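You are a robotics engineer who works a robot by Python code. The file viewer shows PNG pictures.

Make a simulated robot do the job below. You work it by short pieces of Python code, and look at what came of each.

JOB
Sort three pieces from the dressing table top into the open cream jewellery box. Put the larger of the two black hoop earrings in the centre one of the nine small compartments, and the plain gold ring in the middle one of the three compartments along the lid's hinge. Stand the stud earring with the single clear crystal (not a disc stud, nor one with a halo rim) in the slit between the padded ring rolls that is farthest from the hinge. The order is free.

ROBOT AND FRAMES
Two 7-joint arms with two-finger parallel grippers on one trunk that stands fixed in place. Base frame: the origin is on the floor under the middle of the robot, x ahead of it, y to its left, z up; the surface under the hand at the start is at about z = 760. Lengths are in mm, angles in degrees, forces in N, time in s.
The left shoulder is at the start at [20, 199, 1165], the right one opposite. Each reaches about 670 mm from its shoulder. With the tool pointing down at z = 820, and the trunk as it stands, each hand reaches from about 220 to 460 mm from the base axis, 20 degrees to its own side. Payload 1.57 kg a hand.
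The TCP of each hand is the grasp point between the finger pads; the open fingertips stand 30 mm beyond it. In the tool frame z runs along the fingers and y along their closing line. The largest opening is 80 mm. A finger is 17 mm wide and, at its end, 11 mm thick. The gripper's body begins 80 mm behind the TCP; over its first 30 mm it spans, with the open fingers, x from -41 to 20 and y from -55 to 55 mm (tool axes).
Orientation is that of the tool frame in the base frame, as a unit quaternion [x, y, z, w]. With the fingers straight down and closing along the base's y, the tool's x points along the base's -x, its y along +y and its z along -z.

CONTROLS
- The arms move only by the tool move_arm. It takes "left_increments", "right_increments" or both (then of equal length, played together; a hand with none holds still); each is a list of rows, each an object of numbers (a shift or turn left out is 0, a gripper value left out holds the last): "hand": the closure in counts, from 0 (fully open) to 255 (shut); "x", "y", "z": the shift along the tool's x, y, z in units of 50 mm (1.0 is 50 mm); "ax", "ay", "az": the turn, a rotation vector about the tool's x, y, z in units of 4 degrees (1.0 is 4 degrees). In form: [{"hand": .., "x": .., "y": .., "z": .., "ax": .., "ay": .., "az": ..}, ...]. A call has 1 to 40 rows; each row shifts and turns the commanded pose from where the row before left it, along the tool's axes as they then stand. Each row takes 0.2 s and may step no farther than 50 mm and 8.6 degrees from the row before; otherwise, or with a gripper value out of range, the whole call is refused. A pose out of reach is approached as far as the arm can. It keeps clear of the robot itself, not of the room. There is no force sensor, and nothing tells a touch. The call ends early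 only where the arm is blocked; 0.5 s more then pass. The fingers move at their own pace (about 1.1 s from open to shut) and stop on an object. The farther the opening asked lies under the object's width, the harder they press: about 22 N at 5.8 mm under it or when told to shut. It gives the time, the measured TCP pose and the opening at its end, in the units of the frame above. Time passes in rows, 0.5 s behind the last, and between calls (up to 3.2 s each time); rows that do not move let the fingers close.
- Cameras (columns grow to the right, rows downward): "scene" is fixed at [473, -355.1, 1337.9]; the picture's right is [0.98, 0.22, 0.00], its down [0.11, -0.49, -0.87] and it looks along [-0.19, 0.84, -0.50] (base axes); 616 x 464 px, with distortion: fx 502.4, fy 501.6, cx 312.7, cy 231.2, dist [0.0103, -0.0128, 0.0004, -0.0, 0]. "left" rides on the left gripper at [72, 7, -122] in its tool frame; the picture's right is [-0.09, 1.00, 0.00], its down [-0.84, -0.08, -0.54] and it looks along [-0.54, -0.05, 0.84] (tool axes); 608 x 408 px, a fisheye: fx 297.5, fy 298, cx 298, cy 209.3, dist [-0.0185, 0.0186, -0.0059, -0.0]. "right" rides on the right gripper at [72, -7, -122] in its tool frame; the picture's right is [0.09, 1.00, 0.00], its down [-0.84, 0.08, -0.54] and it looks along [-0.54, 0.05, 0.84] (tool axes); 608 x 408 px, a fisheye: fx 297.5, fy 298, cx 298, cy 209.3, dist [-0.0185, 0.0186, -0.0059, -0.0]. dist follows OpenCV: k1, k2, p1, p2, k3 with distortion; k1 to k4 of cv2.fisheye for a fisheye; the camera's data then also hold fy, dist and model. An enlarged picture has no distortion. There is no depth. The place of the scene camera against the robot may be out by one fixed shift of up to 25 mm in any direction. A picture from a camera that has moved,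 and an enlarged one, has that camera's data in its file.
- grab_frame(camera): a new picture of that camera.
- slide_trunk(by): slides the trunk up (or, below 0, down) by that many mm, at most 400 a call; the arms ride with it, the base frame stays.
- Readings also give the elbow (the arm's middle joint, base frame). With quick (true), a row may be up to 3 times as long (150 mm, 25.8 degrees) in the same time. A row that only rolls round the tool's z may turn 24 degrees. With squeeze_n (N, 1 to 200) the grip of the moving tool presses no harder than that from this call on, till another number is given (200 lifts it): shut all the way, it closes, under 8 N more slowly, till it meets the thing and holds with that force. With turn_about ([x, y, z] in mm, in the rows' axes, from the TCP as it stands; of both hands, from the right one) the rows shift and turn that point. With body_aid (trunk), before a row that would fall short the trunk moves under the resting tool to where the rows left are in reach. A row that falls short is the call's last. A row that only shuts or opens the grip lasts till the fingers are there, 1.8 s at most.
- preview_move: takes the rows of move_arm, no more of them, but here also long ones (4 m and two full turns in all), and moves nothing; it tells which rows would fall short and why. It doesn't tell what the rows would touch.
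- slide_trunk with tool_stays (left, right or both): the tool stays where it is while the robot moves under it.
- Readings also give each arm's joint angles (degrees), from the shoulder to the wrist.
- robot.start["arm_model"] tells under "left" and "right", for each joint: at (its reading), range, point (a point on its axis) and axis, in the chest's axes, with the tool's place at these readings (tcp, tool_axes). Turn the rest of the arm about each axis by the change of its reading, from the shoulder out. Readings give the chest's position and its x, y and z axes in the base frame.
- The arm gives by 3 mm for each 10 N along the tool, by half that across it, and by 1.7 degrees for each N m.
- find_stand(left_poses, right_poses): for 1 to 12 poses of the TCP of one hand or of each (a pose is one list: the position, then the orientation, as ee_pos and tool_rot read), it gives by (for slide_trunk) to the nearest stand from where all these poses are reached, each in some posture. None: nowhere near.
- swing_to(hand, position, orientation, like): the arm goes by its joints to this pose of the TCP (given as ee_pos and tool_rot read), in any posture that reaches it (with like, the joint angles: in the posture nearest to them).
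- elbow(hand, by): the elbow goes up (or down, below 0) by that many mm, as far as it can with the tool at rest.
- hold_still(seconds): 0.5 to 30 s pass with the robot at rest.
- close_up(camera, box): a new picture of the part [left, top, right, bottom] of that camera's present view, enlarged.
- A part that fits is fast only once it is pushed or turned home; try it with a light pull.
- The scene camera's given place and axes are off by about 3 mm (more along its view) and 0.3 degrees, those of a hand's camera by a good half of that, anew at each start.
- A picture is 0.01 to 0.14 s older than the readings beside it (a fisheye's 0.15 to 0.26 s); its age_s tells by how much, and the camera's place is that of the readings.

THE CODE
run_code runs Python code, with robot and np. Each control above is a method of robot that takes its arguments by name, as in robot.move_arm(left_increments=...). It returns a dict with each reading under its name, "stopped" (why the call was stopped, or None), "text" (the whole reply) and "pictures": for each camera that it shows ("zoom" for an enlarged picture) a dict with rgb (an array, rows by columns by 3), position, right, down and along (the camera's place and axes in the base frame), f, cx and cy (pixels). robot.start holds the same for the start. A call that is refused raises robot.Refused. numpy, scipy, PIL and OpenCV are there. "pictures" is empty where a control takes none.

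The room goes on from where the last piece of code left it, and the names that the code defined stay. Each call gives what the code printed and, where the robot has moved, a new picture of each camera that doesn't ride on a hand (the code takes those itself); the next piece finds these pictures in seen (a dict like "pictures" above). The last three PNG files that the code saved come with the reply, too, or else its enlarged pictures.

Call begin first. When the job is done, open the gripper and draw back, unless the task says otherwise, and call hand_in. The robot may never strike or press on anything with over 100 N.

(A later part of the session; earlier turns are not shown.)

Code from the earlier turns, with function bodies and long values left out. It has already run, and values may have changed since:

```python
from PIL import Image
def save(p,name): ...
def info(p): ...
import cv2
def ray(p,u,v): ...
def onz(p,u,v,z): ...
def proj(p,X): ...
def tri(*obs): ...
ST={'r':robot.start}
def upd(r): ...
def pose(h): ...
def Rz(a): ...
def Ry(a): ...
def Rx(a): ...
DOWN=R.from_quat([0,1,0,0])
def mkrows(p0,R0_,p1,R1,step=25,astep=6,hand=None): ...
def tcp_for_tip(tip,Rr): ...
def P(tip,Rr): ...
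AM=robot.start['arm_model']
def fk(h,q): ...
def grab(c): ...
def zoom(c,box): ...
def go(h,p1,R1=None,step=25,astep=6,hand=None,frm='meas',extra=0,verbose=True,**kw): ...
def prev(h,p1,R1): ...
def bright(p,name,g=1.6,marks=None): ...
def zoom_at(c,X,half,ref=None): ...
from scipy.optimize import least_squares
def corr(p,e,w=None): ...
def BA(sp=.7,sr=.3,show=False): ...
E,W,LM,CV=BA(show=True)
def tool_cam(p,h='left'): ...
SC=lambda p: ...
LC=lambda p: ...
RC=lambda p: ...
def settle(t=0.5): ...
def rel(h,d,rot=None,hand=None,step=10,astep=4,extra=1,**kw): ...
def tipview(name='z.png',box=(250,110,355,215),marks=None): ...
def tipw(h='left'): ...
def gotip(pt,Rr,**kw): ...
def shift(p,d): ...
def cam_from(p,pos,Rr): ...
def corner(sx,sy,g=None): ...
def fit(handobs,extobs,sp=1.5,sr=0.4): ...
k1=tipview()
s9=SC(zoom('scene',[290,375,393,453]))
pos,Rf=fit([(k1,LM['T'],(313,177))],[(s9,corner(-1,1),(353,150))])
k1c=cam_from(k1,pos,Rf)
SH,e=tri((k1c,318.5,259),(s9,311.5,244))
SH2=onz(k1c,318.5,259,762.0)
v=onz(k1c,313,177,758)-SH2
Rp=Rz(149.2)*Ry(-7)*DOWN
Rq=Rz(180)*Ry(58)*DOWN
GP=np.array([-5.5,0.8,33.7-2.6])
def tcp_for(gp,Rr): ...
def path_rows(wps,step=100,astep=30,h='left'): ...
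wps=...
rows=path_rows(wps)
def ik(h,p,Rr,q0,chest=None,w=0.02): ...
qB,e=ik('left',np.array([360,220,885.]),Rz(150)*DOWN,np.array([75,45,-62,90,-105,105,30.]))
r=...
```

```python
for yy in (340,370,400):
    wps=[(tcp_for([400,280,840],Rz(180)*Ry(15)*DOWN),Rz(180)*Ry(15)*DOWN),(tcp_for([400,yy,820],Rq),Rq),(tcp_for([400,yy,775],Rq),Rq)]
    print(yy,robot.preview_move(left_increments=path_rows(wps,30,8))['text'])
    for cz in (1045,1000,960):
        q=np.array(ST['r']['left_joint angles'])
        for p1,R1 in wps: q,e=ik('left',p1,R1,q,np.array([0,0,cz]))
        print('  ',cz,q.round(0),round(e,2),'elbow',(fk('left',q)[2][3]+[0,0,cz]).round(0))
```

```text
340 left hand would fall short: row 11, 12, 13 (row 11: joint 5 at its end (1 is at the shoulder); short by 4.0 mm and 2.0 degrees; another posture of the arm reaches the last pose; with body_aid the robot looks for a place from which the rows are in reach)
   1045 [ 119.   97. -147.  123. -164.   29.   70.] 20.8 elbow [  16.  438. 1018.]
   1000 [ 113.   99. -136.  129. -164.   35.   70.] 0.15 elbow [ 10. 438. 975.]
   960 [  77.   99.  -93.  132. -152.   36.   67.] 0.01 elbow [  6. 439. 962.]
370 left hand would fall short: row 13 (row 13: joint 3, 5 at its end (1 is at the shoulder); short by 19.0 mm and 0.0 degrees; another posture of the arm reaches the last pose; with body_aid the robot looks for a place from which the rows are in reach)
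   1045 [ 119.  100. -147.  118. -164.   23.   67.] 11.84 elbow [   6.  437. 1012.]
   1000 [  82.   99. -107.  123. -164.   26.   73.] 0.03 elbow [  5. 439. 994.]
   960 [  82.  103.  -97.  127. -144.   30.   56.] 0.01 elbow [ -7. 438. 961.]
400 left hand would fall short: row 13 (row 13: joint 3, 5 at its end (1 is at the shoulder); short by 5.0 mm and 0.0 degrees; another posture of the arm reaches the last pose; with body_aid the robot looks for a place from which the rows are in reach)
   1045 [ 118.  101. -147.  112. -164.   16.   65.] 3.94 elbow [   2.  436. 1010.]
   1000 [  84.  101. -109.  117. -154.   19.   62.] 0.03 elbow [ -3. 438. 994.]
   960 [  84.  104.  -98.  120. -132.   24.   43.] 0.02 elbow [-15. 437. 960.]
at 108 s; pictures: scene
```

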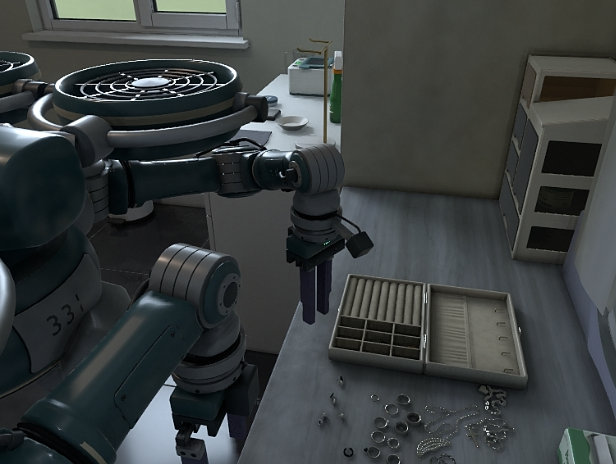

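```python
r=go('left',tcp_for(SH+[0,0,45],Rp),Rp,step=15,hand=204)
r=go('left',tcp_for(SH+[0,0,18],Rp),Rp,step=6); r=settle(1)
k1=tipview()
s9=SC(zoom('scene',[290,375,393,453])); bright(s9,'z2.png',2)
bright(grab('left'),'left.png')
```

```text
left t 110.0 pos [427.3 116.7 836.9] err [-0.65  1.35  0.  ] roterr [0.02 0.12 0.25] gap 16.3 stopped None q [85.4, 10.7, -79.3, 49.1, -99.1, 101.4, 7.1] chest [0.3, 0.2, 1046.2]
left t 111.4 pos [427.9 114.5 809.8] err [-0.05 -0.85 -0.1 ] roterr [-0.04 -0.1   0.25] gap 16.3 stopped None q [82.4, 10.1, -80.4, 48.2, -100.4, 97.9, 6.8] chest [0.2, 0.4, 1046.2]
at 112 s; pictures: scene, z.png, z2.png, left.png
```

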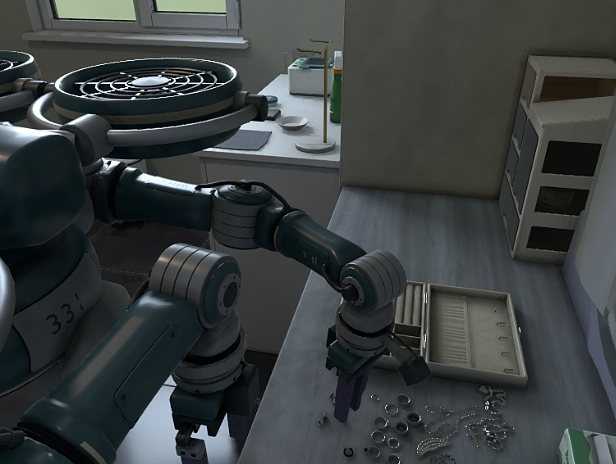

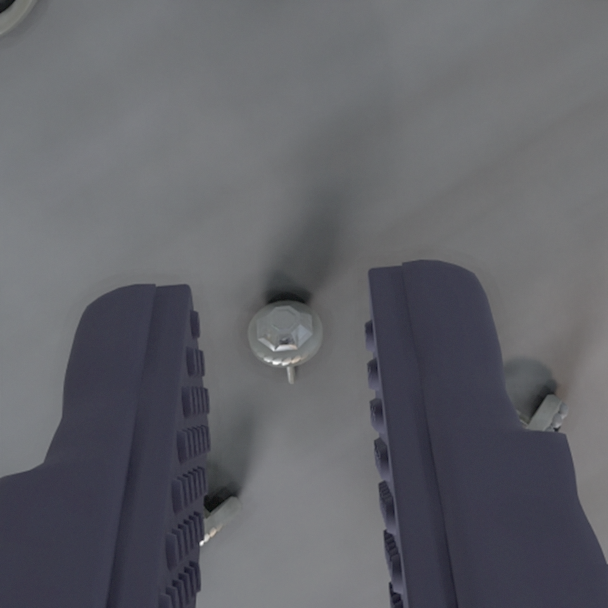

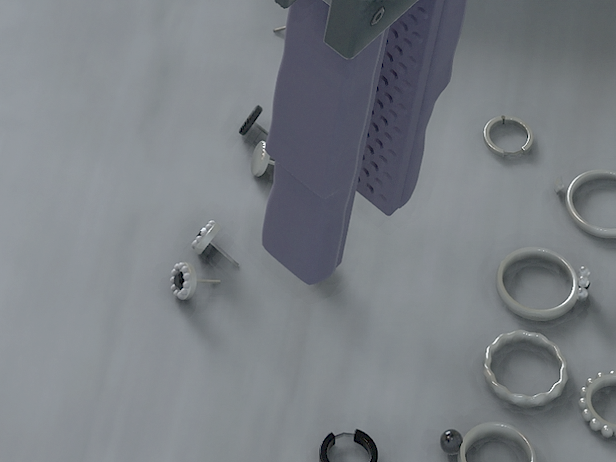

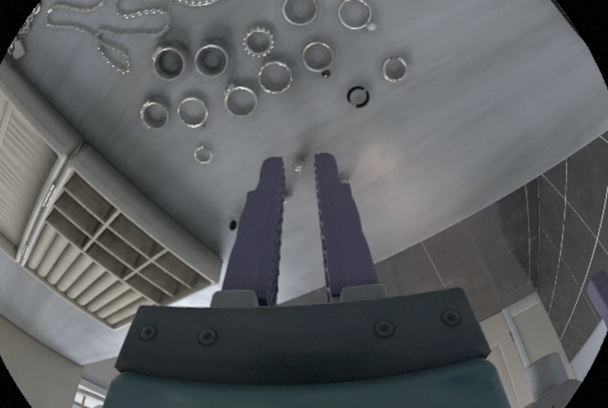

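```python
pos,Rf=fit([(k1,SH,(285.5,334)),(k1,LM['T'],(292,381))],[(s9,corner(1,-1),(390,214))])
Gw=pos+Rf.apply(GP); print(Gw,SH-Gw,'low corner',pos+Rf.apply(corner(1,-1)))
r=rel('left',SH+[0,0,4.5]-Gw,step=3,extra=3); r=settle()
k1=tipview()
s9=SC(zoom('scene',[290,375,393,453])); bright(s9,'z2.png',2)
```

```text
fit [ 1.44 -0.31  0.91 -0.14 -0.3   0.02] res [ 0.8  0.8 -0.6 -1.1 -0.2  0.8]
[421.28 118.01 780.74] [ -1.68   1.39 -19.04] low corner [437.79 119.3  776.57]
left t 114.1 pos [425.5 116.  794.1] moved [ -2.5   1.6 -16. ] rot [0.963, -0.263, -0.058, -0.016] gap 16.3 stopped None
at 115 s; pictures: scene, z.png, z2.png
```

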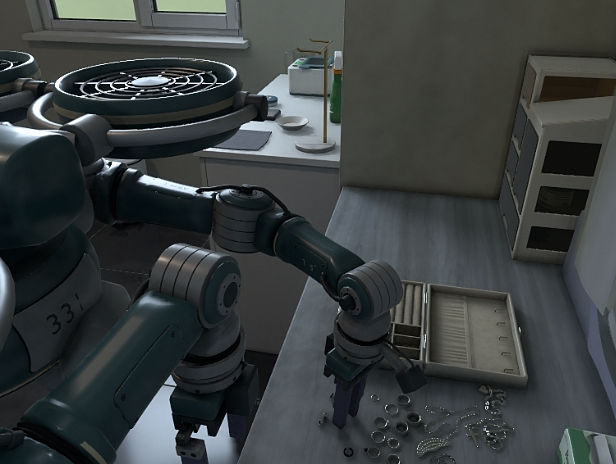

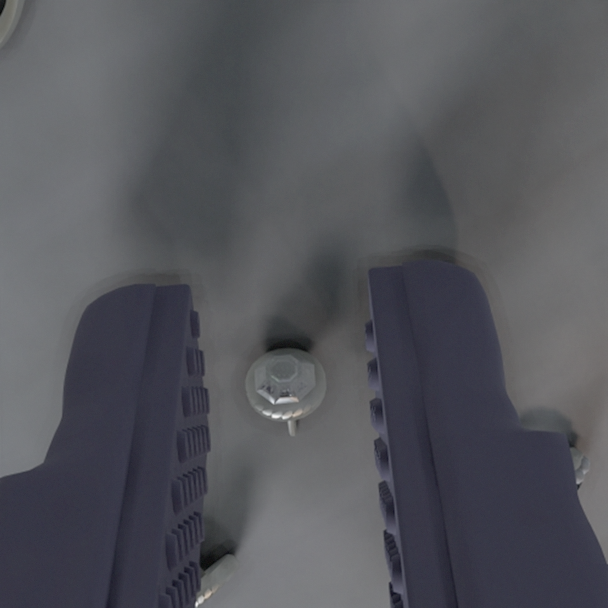

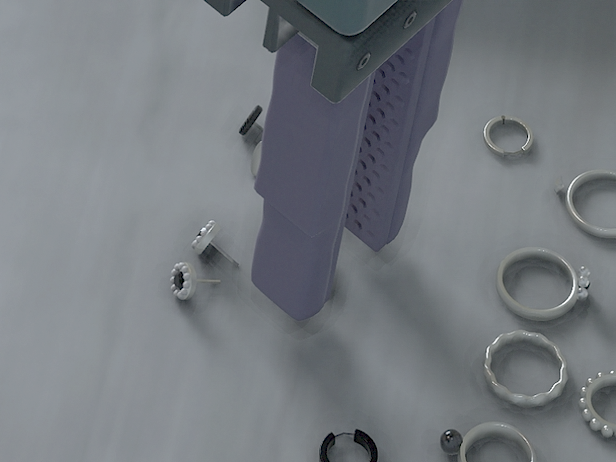

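```python
pos,Rf=fit([(k1,SH,(286.5,385)),(k1,LM['T'],(293,433))],[(s9,corner(1,-1),(377,251))])
Gw=pos+Rf.apply(GP); print(Gw,SH-Gw,'low corner',pos+Rf.apply(corner(1,-1)),'head in tool',Rf.inv().apply(SH-pos))
print('target px',proj(cam_from(k1,pos,Rf),Gw))
r=rel('left',SH+[0,0,0.5]-Gw,step=1.5,extra=3); r=settle()
k1=tipview()
s9=SC(zoom('scene',[290,375,393,453])); bright(s9,'z2.png',2)
```

```text
fit [ 1.19 -0.23  1.14 -0.05 -0.26  0.01] res [ 0.7  0.8 -0.5 -1.1 -0.3  0.8]
[418.61 119.73 765.09] [ 0.99 -0.33 -3.39] low corner [435.11 121.03 760.9 ] head in tool [-4.09  0.59 34.34]
target px [291.07 412.06]
left t 115.9 pos [426.6 115.8 790.9] moved [ 1.  -0.2 -3.3] rot [0.963, -0.263, -0.058, -0.016] gap 16.3 stopped None
at 116 s; pictures: scene, z.png, z2.png
```

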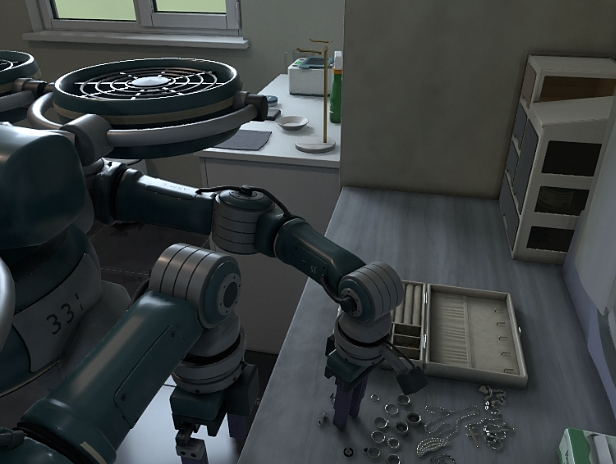

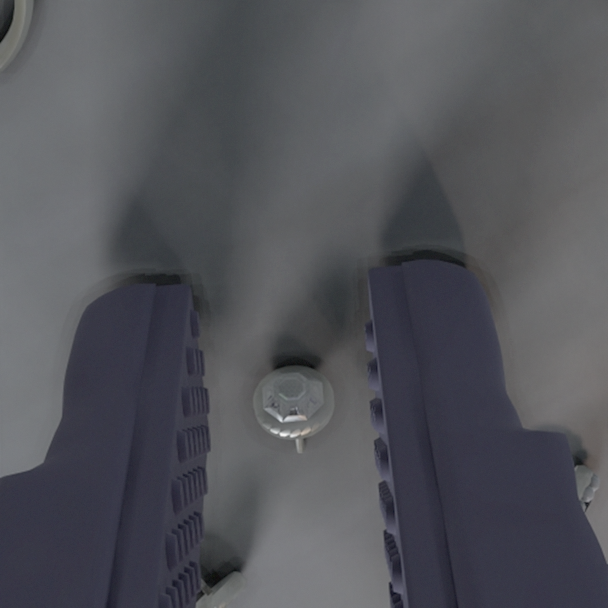

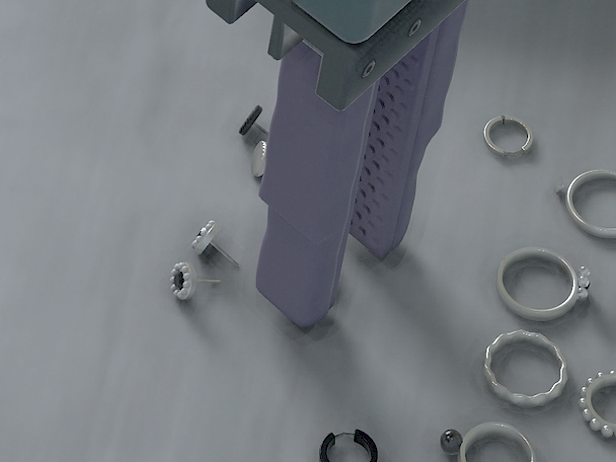

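```python
pos,Rf=fit([(k1,SH,(293.5,403)),(k1,LM['T'],(300,451))],[(s9,corner(1,-1),(382,260))])
Gw=pos+Rf.apply(GP); print(Gw,SH-Gw,'low corner',pos+Rf.apply(corner(1,-1)),'head in tool',Rf.inv().apply(SH-pos),'tip in tool',Rf.inv().apply(LM['T']-pos))
kc=cam_from(k1,pos,Rf)
g=ST['r']['left_finger_gap']
bright(kc,'z.png',g=2.2,marks=[pos+Rf.apply(corner(sx,sy)) for sx in (1,-1) for sy in (1,-1)]+[Gw])
```

```text
fit [ 1.25 -0.03  1.99 -0.04 -0.18 -0.1 ] res [ 0.8  1.4 -0.6 -1.  -1.1 -0.3]
[419.64 119.86 762.65] [-0.04 -0.46 -0.95] low corner [436.14 121.12 758.45] head in tool [-5.19  1.21 32.02] tip in tool [-13.21   1.03  37.08]
at 116 s; pictures: z.png
```

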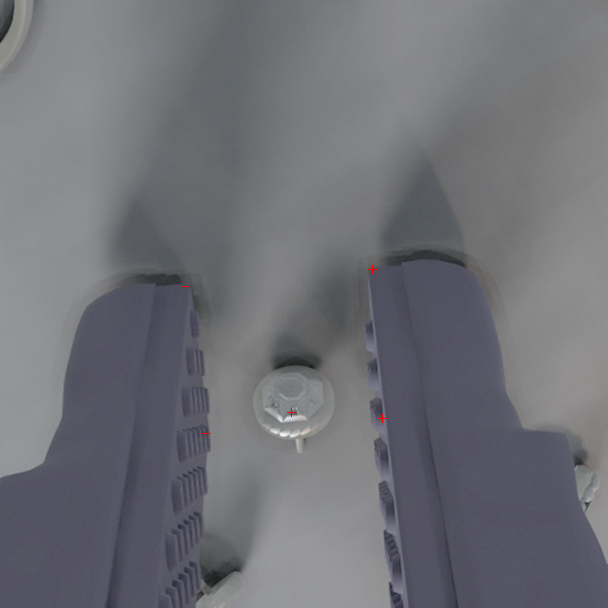

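```python
r=rel('left',[0,-0.2,-0.6],extra=2)
k1=tipview('z3.png')
r=upd(robot.move_arm(left_increments=[{'hand':255}]+[{}]*6,squeeze_n=8)); print(r['left_ee_pos'],r['left_finger_gap'])
k2=tipview()
s9=SC(zoom('scene',[290,375,393,453])); bright(s9,'z2.png',2)
```

```text
left t 117.1 pos [427.2 116.6 791.7] moved [0.6 0.7 0.8] rot [0.963, -0.263, -0.058, -0.016] gap 16.3 stopped None
[427.7, 117.4, 790.9] 7.6
at 120 s; pictures: scene, z3.png, z.png, z2.png
```

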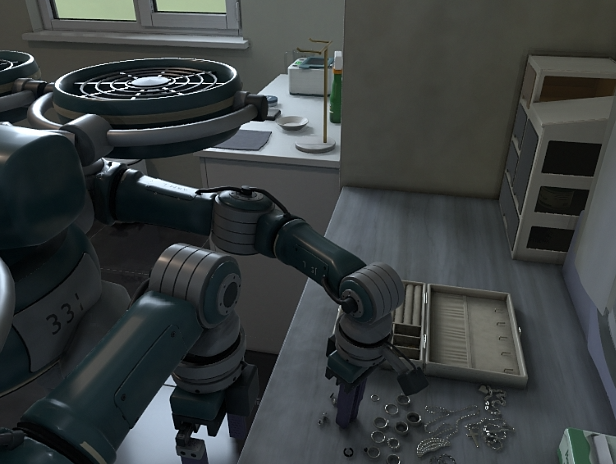

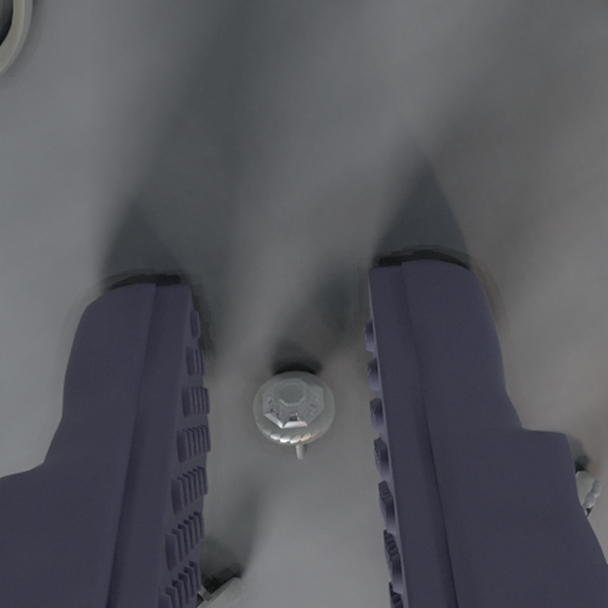

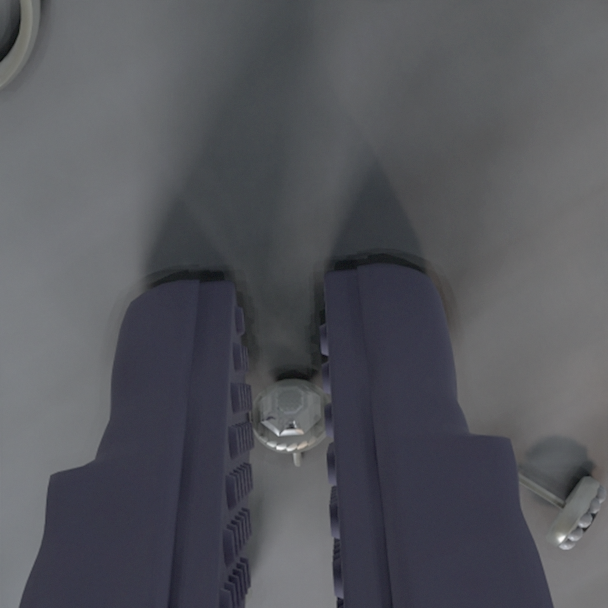

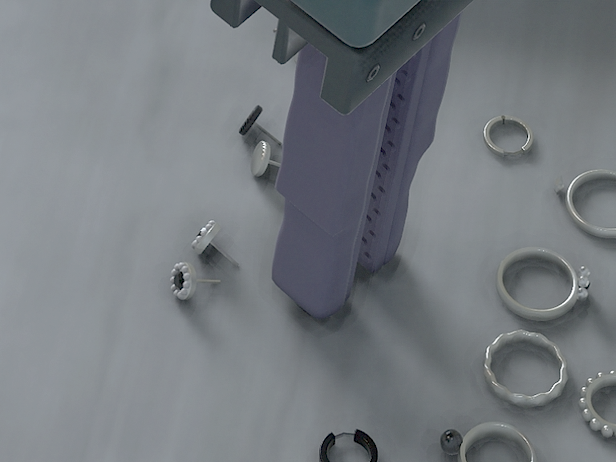

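```python
r=rel('left',[0,0,6],step=2,extra=3); r=settle(1.5)
k3=tipview()
s10=SC(zoom('scene',[290,375,393,453])); bright(s10,'z2.png',2)
R2=grab('right'); rz=RC(zoom_at('right',[420,120,768],52,R2)); bright(rz,'z3.png',2)
```

```text
left t 120.8 pos [427.7 115.4 797.1] moved [ 0.  -2.   6.2] rot [0.963, -0.263, -0.058, -0.016] gap 7.6 stopped None
at 122 s; pictures: scene, z.png, z2.png, z3.png
```

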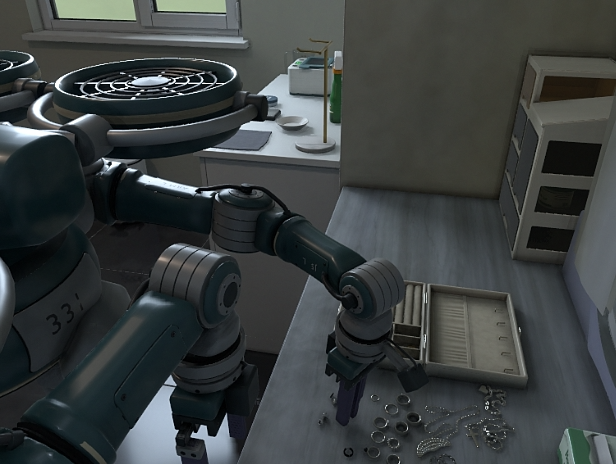

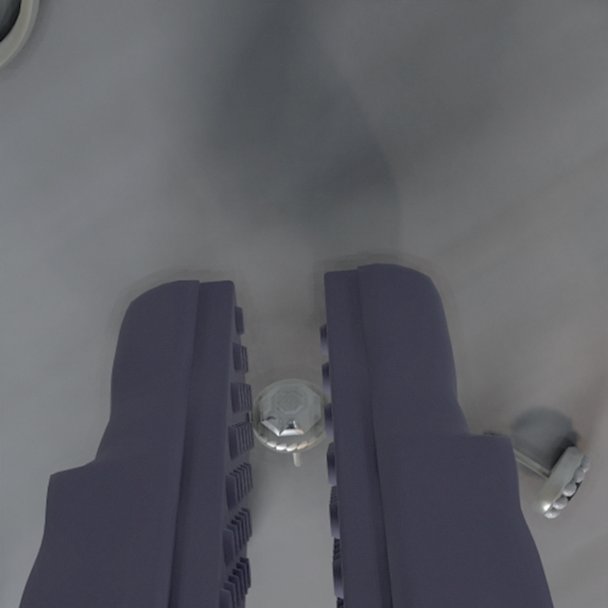

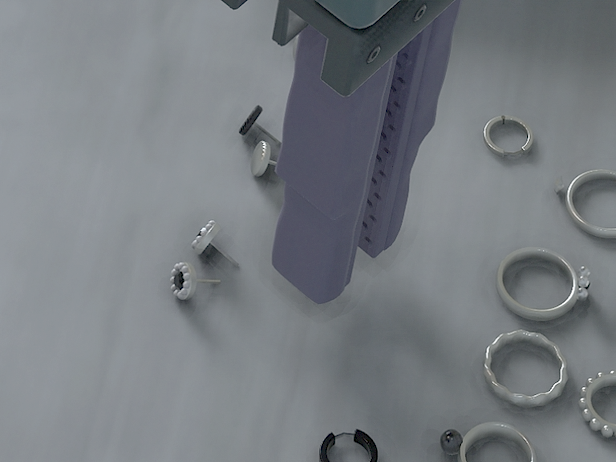

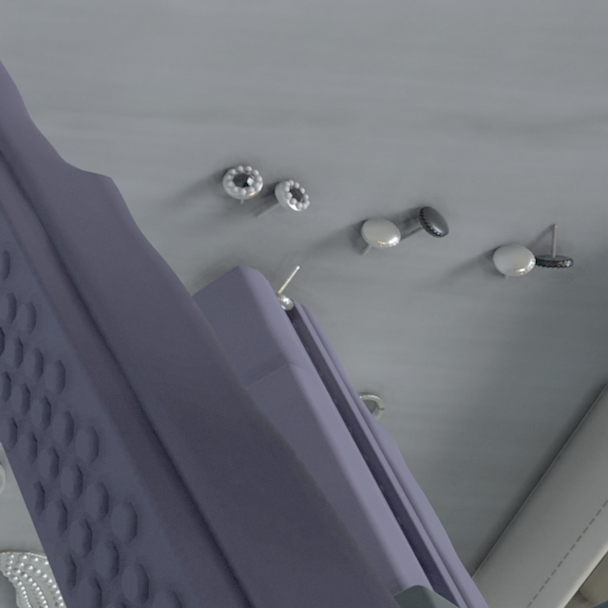

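```python
r=rel('left',[0,0,50],step=8)
Rm=Rz(180)*Ry(30)*DOWN
r=go('left',tcp_for([400,250,835],Rz(170)*Ry(10)*DOWN),Rz(170)*Ry(10)*DOWN,step=12,astep=3)
r=go('left',tcp_for([400,365,840],Rm),Rm,step=12,astep=3); r=settle()
k4=tipview()
Rview=Rz(-10)*Rx(72)*Rz(180)*DOWN
campos=np.array([402,90,855.]); pview=campos-Rview.apply([72,-7,-122]); print(pview,Rview.as_matrix())
for q0 in ([94,22,-80,100,-84,30,80],[94,22,-60,100,-84,30,80],[94,22,-100,100,-84,30,80],[94,22,-80,100,84,-30,-80]):
    q,e=ik('right',pview,Rview,np.array(q0,float),np.array([0,0,950.]));print(q.round(0),round(e,2),[(x+[0,0,950]).round(0) for x in fk('right',q)[2][3:6:2]])
```

```text
left t 124.1 pos [426.7 116.2 847.5] moved [-1.   0.8 50.5] rot [0.963, -0.263, -0.057, -0.016] gap 7.6 stopped None
left t 126.9 pos [400.2 249.5 869.6] err [ 0.05 -1.29  3.02] roterr [ 0.19 -0.16 -0.23] gap 7.6 stopped None q [81.4, 53.2, -71.3, 94.8, -99.4, 93.5, 29.4] chest [0.1, 0.5, 1046.2]
left t 129.2 pos [390.1 365.8 868.8] err [ 0.89  0.   -0.88] roterr [ 0.14  0.2  -0.08] gap 7.6 stopped None q [70.6, 82.6, -67.8, 107.7, -104.6, 66.6, 26.7] chest [0.1, 0.5, 1046.2]
[350.87 214.64 810.64] [[ 0.98 -0.05  0.17]
 [-0.17 -0.3   0.94]
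 [-0.   -0.95 -0.31]]
[  73.    5.  -87.   85. -105.   18.   88.] 0.02 [array([ 251., -194.,  882.]), array([316.,  18., 876.])]
[  69.    5.  -81.   85. -106.   23.   84.] 0.01 [array([ 246., -193.,  866.]), array([316.,  18., 876.])]
[  77.    5.  -92.   85. -104.   14.   92.] 0.03 [array([ 254., -195.,  896.]), array([316.,  18., 876.])]
[ 76.   5. -90.  85.  76. -15. -89.] 0.01 [array([ 254., -195.,  892.]), array([316.,  18., 876.])]
at 130 s; pictures: scene, z.png
```

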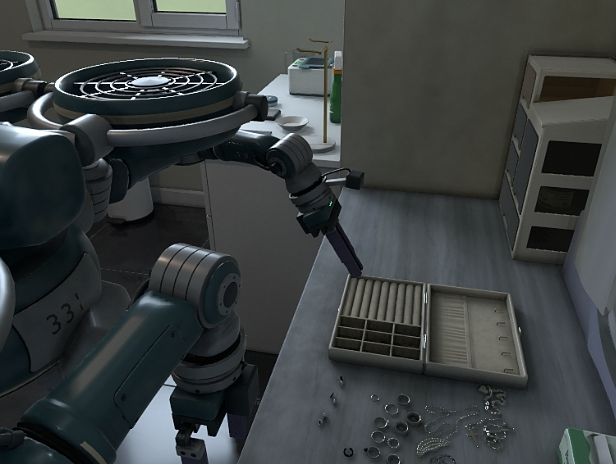

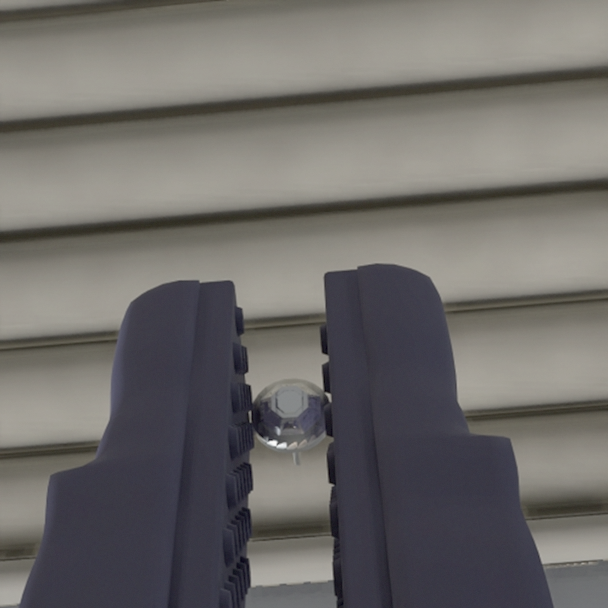

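```python
pv1=pview+[0,-50,100]
wps=[([320,-40,900],Rz(-95)*DOWN),([320,-30,900],Rz(-190)*DOWN),(pv1,Rview)]
print(robot.preview_move(right_increments=path_rows(wps,30,8,'right'))['text'])
r=go('right',*wps[0],astep=8,hand=255)
r=go('right',*wps[1],astep=8)
```

```text
every row is in reach
right t 132.7 pos [319.3 -40.7 898. ] err [-0.7 -0.7 -2. ] roterr [-0.16  0.01 -0.03] gap 0.1 stopped None q [93.5, 17.9, -80.0, 97.0, -85.3, 100.7, -5.1] chest [-0.2, 0.2, 1047.6]
right t 135.7 pos [319.5 -29.4 901.9] err [-0.5  0.6  1.9] roterr [ 0.12  0.1  -0.44] gap 0.1 stopped None q [93.4, 15.1, -78.5, 94.1, -85.6, 102.0, 90.2] chest [-0.3, -0.8, 1044.1]
at 136 s; pictures: scene
```

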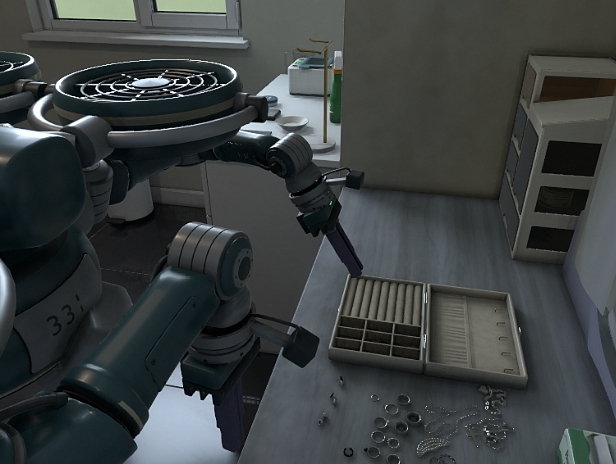

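```python
r=go('right',pv1+[0,0,15],Rview,step=15,astep=5)
print(r['right_elbow'])
r=upd(robot.slide_trunk(by=-90,tool_stays='left')); print(r['text'])
bright(grab('right'),'right.png')
k4=tipview()
```

```text
right t 139.2 pos [350.5 164.2 926. ] err [-0.37 -0.44  0.36] roterr [-0.16 -0.39  0.21] gap 0.1 stopped None q [59.8, 13.0, -65.6, 97.2, -107.5, 37.0, 78.5] chest [-0.3, -0.9, 1044.2]
[230.6, -229.5, 934.0]
time_s: 140.6
left_ee_pos: [390.2, 366.0, 868.9]
left_tool_rot: [0.967, -0.001, 0.256, -0.001]
left_finger_gap: 7.6
left_joint angles: [80.3, 81.3, -66.6, 106.1, -100.1, 76.7, 24.7]
left_elbow: [81.6, 431.8, 997.4]
left hand out of reach, approached as far as the arm can: row 1
right_ee_pos: [350.6, 164.8, 877.7]
right_tool_rot: [0.807, -0.067, 0.053, -0.585]
right_finger_gap: 0.1
right_joint angles: [59.9, 13.1, -66.0, 97.1, -107.5, 36.6, 78.6]
right_elbow: [232.0, -231.4, 887.1]
trunk travel left (down, up): [-371.0, 869.0]
chest position: [0.2, -0.1, 997.3]
chest axes: [[1.0, 0.0, 0.0], [0.0, 1.0, 0.0], [0.0, 0.0, 1.0]]
at 141 s; pictures: scene, right.png, z.png
```

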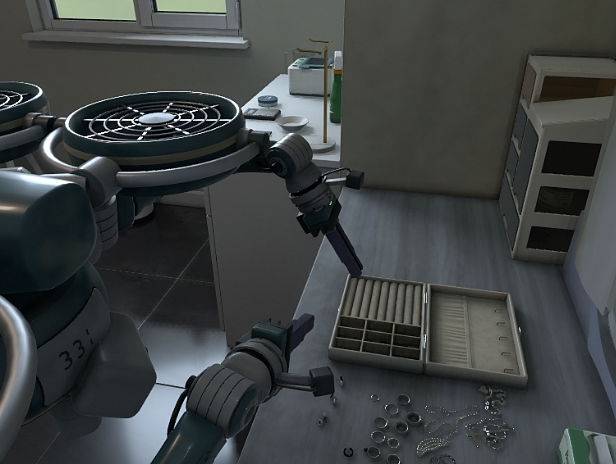

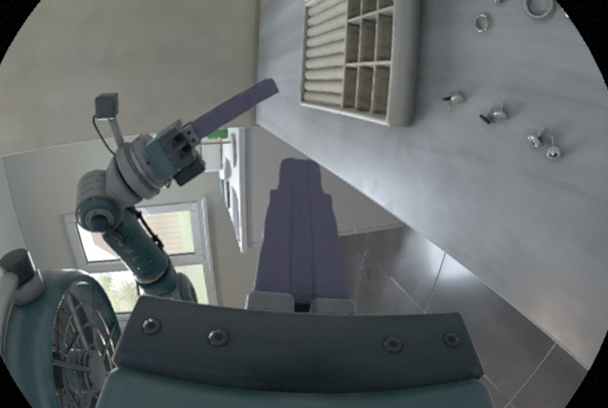

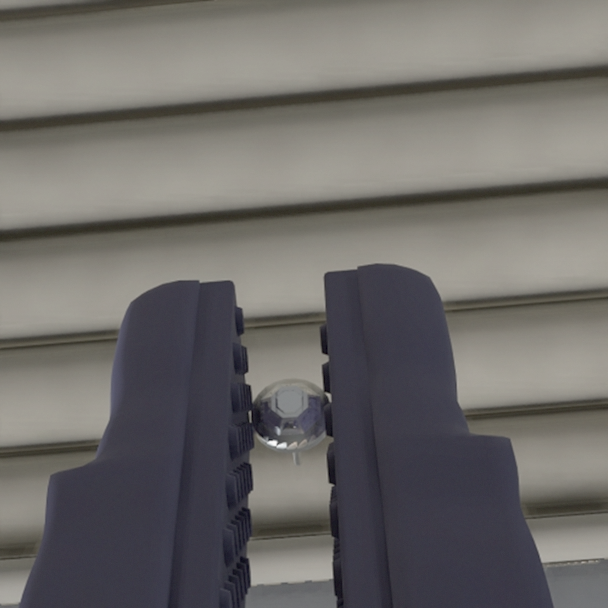

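```python
GP=np.array([-6.4,0.8,32.0])
wps=[(tcp_for([400,375,815],Rq),Rq),(tcp_for([400,375,775],Rq),Rq)]
print(robot.preview_move(left_increments=path_rows(wps,10,4))['text'])
r=go('left',*wps[0],step=8,astep=3); r=settle(); print(r['text'])
R2=grab('right');bright(R2,'right.png')
```

```text
every row is in reach
left t 143.0 pos [378.3 377.3 835.8] err [ 2.05  1.5  -1.58] roterr [-0.26 -0.15 -0.01] gap 7.6 stopped None q [70.4, 103.0, -86.7, 125.7, -144.2, 27.0, 58.3] chest [0.2, -0.1, 997.4]
time_s: 143.5
left_ee_pos: [378.3, 377.1, 835.9]
left_tool_rot: [0.874, 0.001, 0.486, 0.001]
left_finger_gap: 7.6
left_joint angles: [70.4, 102.9, -86.6, 125.7, -144.0, 27.2, 58.2]
left_elbow: [-6.7, 437.4, 1005.7]
right_ee_pos: [350.1, 164.5, 876.8]
right_tool_rot: [0.807, -0.067, 0.053, -0.585]
right_finger_gap: 0.1
right_joint angles: [59.9, 13.1, -66.0, 97.1, -107.5, 36.6, 78.5]
right_elbow: [232.0, -231.4, 887.1]
trunk travel left (down, up): [-371.0, 869.0]
chest position: [0.2, -0.1, 997.4]
chest axes: [[1.0, 0.0, 0.0], [0.0, 1.0, 0.0], [0.0, 0.0, 1.0]]
at 144 s; pictures: scene, right.png
```

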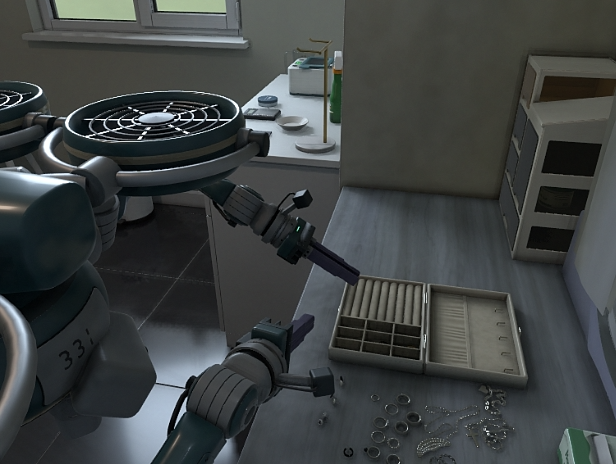

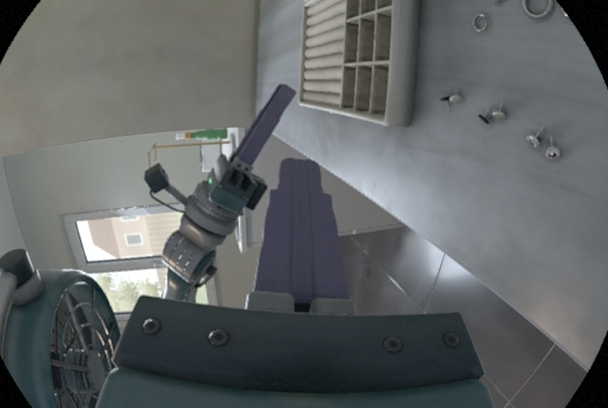

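```python
r=upd(robot.slide_trunk(by=-35,tool_stays='left')); print(r['text'])
prev('right',pview+[0,-10,-5],Rview)
r=go('right',pview+[0,-10,-5],Rview,step=10); r=settle(); print(r['right_elbow'])
R2=grab('right');bright(R2,'right.png')
def rview(X,name='z2.png',half=50,marks=None,crop=None):
    p=RC(zoom_at('right',X,half)); 
    im=(255*(np.asarray(p['rgb'])/255.)**(1/1.8)).astype(np.uint8).copy()
    for M in (marks or []):
        u,v=proj(p,M); cv2.drawMarker(im,(int(round(u)),int(round(v))),(255,0,0),cv2.MARKER_CROSS,7,1)
    im=np.rot90(im,-1)  # shown (a,b) <-> picture (u=b, v=607-a)
    Image.fromarray(im).save(name); return p
rv=rview([400,375,795])
print(rv['position'])
```

```text
time_s: 144.7
left_ee_pos: [378.2, 377.1, 835.7]
left_tool_rot: [0.875, 0.002, 0.485, 0.001]
left_finger_gap: 7.6
left_joint angles: [71.0, 104.8, -78.4, 127.0, -128.9, 31.7, 47.0]
left_elbow: [-16.6, 436.0, 979.8]
right_ee_pos: [350.6, 165.2, 842.2]
right_tool_rot: [0.807, -0.067, 0.053, -0.585]
right_finger_gap: 0.1
right_joint angles: [59.9, 13.1, -66.0, 97.1, -107.4, 36.6, 78.5]
right_elbow: [230.5, -232.9, 851.2]
trunk travel left (down, up): [-336.0, 904.0]
chest position: [0.1, -0.3, 961.4]
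chest axes: [[1.0, 0.0, 0.0], [0.0, 1.0, 0.0], [0.0, 0.0, 1.0]]
every row is in reach
right t 146.3 pos [350.2 204.6 805.5] err [-0.67 -0.04 -0.14] roterr [-0.12  0.05  0.39] gap 0.1 stopped None q [56.8, 4.3, -69.4, 85.6, -108.8, 31.8, 73.1] chest [0.1, -0.2, 961.5]
[225.6, -194.0, 837.5]
[402.74  80.17 848.19]
at 147 s; pictures: scene, right.png, z2.png
```

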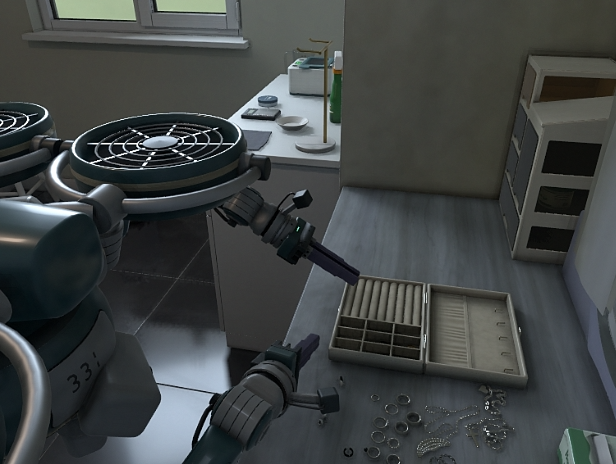

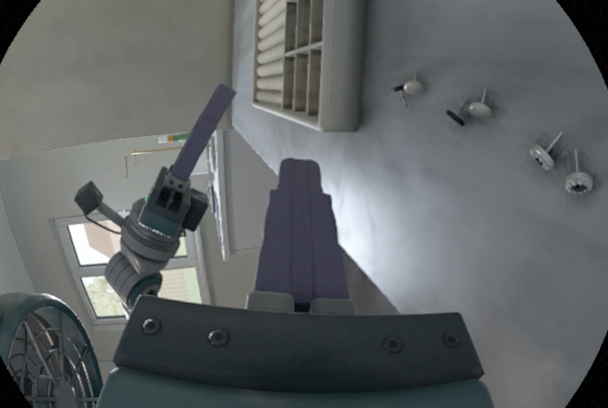

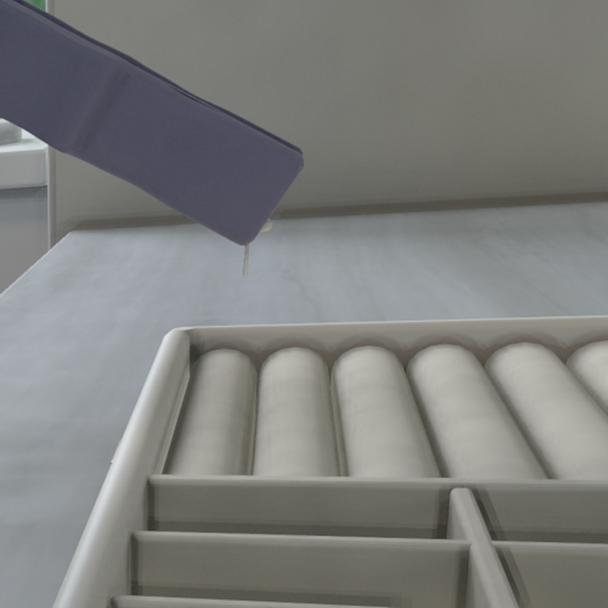

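```python
def ab(a,b): return (b,607-a)
def ony(p,u,v,y):
    o,d=ray(p,u,v); return o+d*(y-o[1])/d[1]
ys=377.8
print('tip',ony(rv,*ab(245.3,275),ys),'post top',ony(rv,*ab(247,246),ys))
for a in [(251,470),(255,410),(257,378)]: print('slit',onz(rv,*ab(*a),773),ony(rv,*ab(*a),ys))
print('roll tops far',[ony(rv,*ab(*a),433.5) for a in [(226,349),(295,347),(368,346)]],'wall',ony(rv,*ab(295,325),436.5))
print('A',ony(rv,*ab(474,542),LM['A'][1]),LM['A'])
r=rel('left',[-1,0,-18],step=4,extra=2); r=settle()
RBOX=None
def rshow(X,name='z2.png',w=200,sc=3,marks=None):
    p=RC(zoom_at('right',X,50)); im=(255*(np.asarray(p['rgb'])/255.)**(1/1.8)).astype(np.uint8)
    u,v=proj(p,X); u0=int(np.clip(u-w/2,0,608-w)); v0=int(np.clip(v-w/2,0,608-w))
    c=cv2.resize(im[v0:v0+w,u0:u0+w],None,fx=sc,fy=sc,interpolation=cv2.INTER_CUBIC); c=np.ascontiguousarray(np.rot90(c,-1)); n=w*sc
    q=dict(p); q['f']=p['f']*sc
    cx=(p['cx']-u0+.5)*sc-.5; cy=(p['cy']-v0+.5)*sc-.5
    q['right']=-np.array(p['down']); q['down']=np.array(p['right']); q['cx']=n-1-cy; q['cy']=cx; q['rgb']=c
    c2=c.copy()
    for M in (marks or []):
        uu,vv=proj(q,M); cv2.drawMarker(c2,(int(round(uu)),int(round(vv))),(255,0,0),cv2.MARKER_CROSS,7,1)
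    Image.fromarray(c2).save(name); return q
rq=rshow([400,375,786])
k5=tipview()
```

```text
tip [396.37 377.8  807.05] post top [396.52 377.8  812.61]
slit [398.79 358.38 773.  ] [398.52 377.8  767.75]
slit [398.49 409.16 773.  ] [398.9  377.8  780.17]
slit [398.26 443.82 773.  ] [399.07 377.8  786.65]
roll tops far [array([391.44, 433.5 , 782.19]), array([406.28, 433.5 , 782.29]), array([421.42, 433.5 , 782.13])] wall [406.12 436.5  786.89]
A [428.04 288.88 781.93] [429.39 288.88 779.02]
left t 148.3 pos [376.8 376.5 816.4] moved [ -1.3  -0.5 -19.4] rot [0.874, 0.002, 0.486, 0.001] gap 7.6 stopped None
at 149 s; pictures: scene, z2.png, z.png
```

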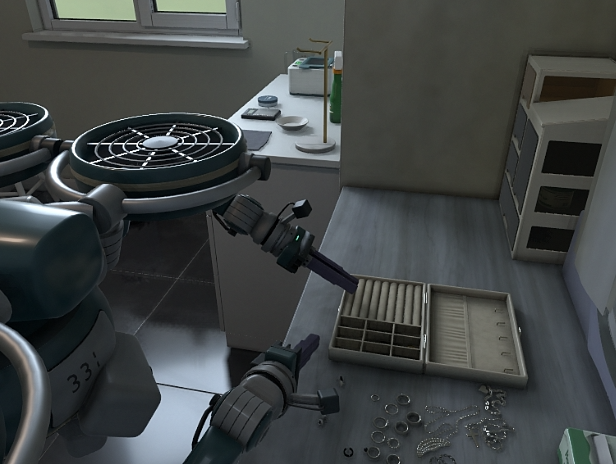

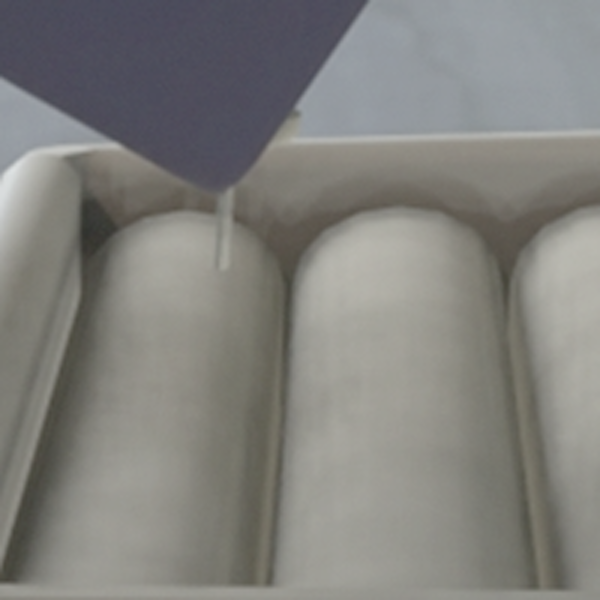

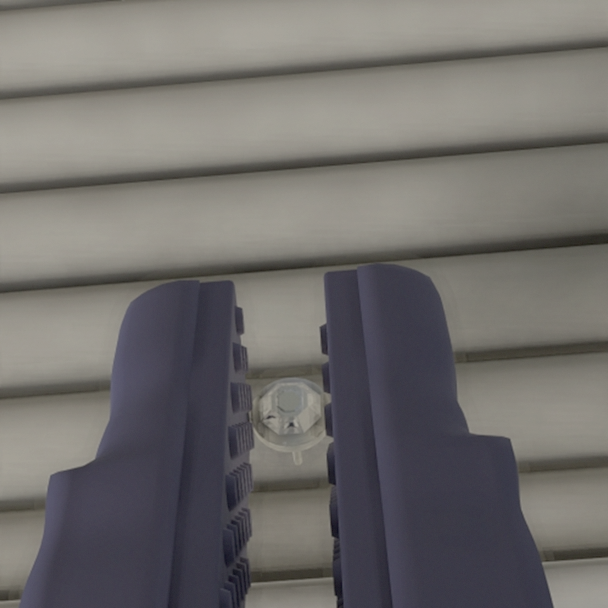

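```python
ys=377.2
tp=ony(rq,223,268,ys);print('tip',tp,'top',ony(rq,227,195,ys))
for a in [(264,575),(275,450),(283,320),(288,285)]: print('slit',onz(rq,*a,775),ony(rq,*a,ys))
r=rel('left',[398.8-tp[0],0,783-tp[2]],step=1.5,extra=3); r=settle()
def slitmarks(y): return [[398.75,y,z] for z in (782.2,775)]
rq=rshow([400,375,786],marks=slitmarks(ys))
k5=tipview()
```

```text
tip [395.51 377.2  787.87] top [395.62 377.2  792.68]
slit [398.99 348.19 775.  ] [398.57 377.2  767.09]
slit [398.96 379.82 775.  ] [399.   377.2  775.64]
slit [398.69 420.83 775.  ] [399.22 377.2  784.36]
slit [398.81 433.68 775.  ] [399.46 377.2  786.68]
left t 150.3 pos [379.8 375.9 813.1] moved [ 3.1 -0.5 -3.4] rot [0.874, 0.003, 0.485, 0.001] gap 7.6 stopped None
at 151 s; pictures: scene, z2.png, z.png
```

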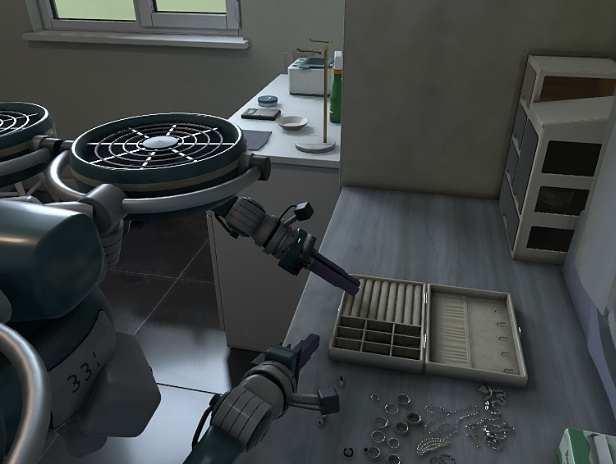

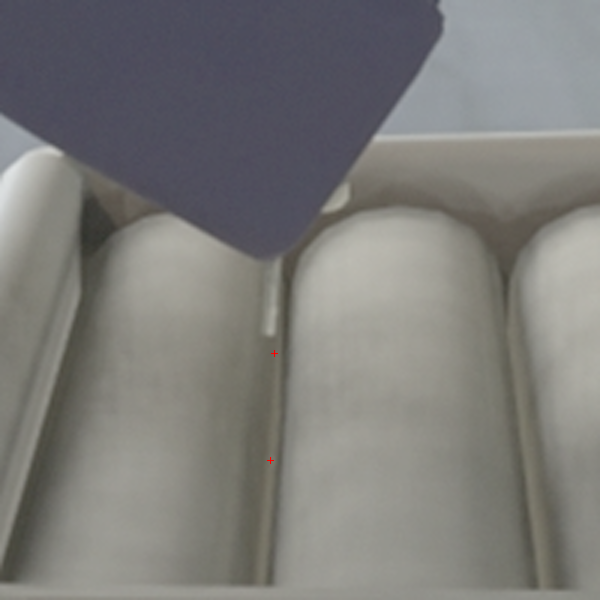

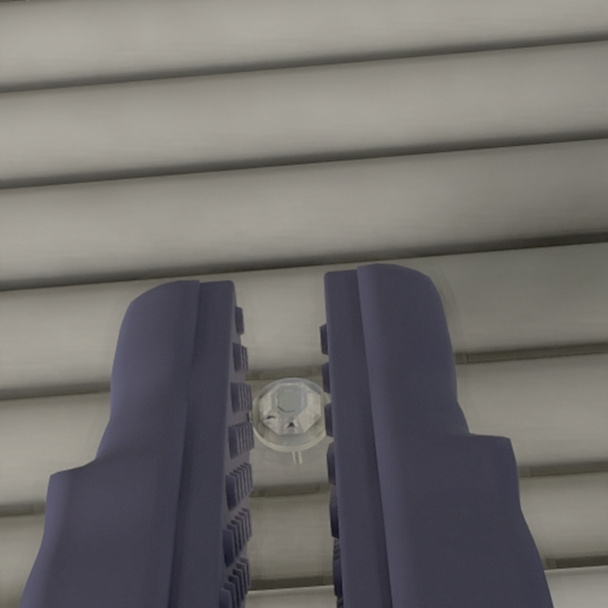

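```python
ys=376.7
tp=ony(rq,269,334,ys);print('tip',tp)
r=rel('left',[398.95-tp[0],0,-4],step=1,extra=3); r=settle()
def slitmarks(y): return [[398.95,y,z] for z in (782.2,775)]
rq=rshow([400,375,786],marks=slitmarks(ys))
k5=tipview()
```

```text
tip [398.44 376.7  783.54]
left t 152.5 pos [380.6 376.6 808.4] moved [ 0.8  0.6 -4.7] rot [0.874, 0.002, 0.485, 0.001] gap 7.6 stopped None
at 153 s; pictures: scene, z2.png, z.png
```

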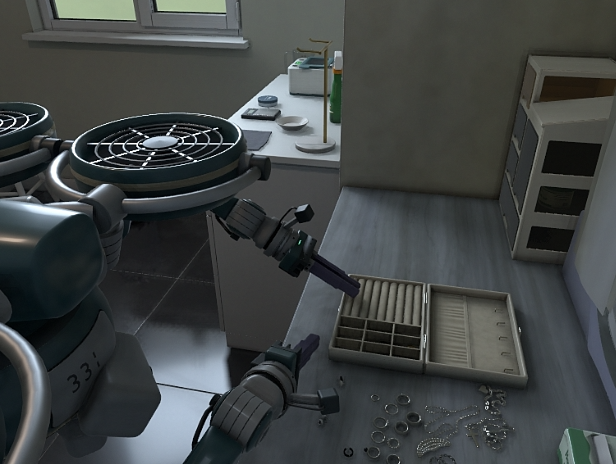

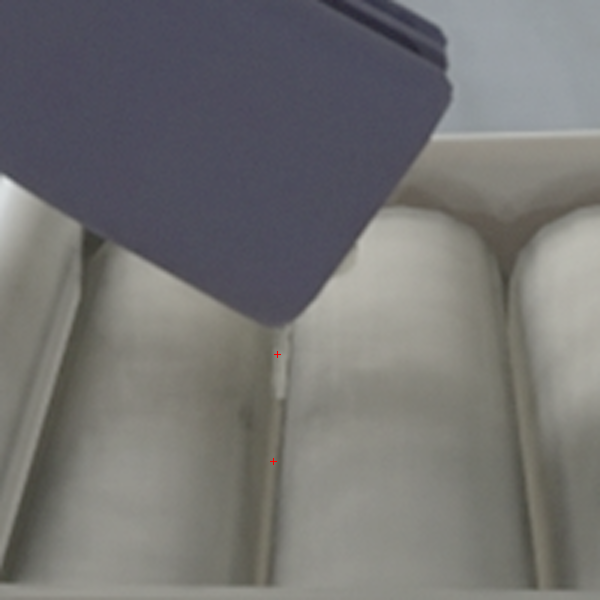

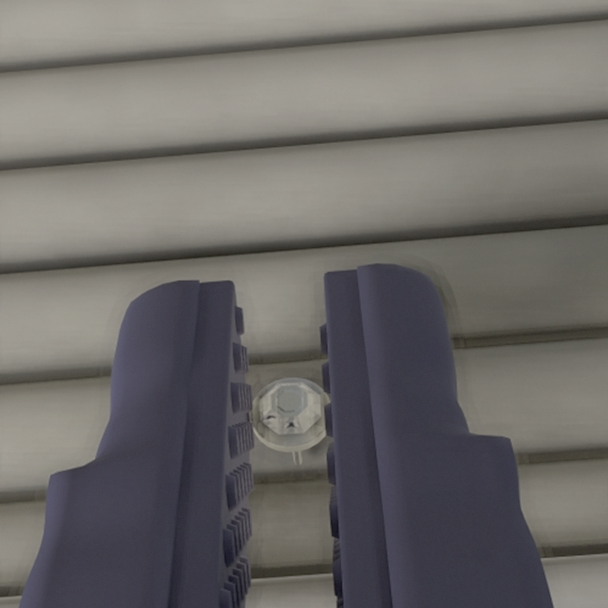

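```python
ys=377.3
tp=ony(rq,280,398,ys);print('tip',tp)
r=rel('left',[398.95-tp[0],0,-3],step=0.75,extra=3); r=settle()
rq=rshow([400,375,786],marks=slitmarks(ys))
k5=tipview()
```

```text
tip [399.22 377.3  779.12]
left t 154.7 pos [379.1 377.2 805.4] moved [-1.5  0.6 -3. ] rot [0.874, 0.002, 0.486, 0.001] gap 7.6 stopped None
at 155 s; pictures: scene, z2.png, z.png
```

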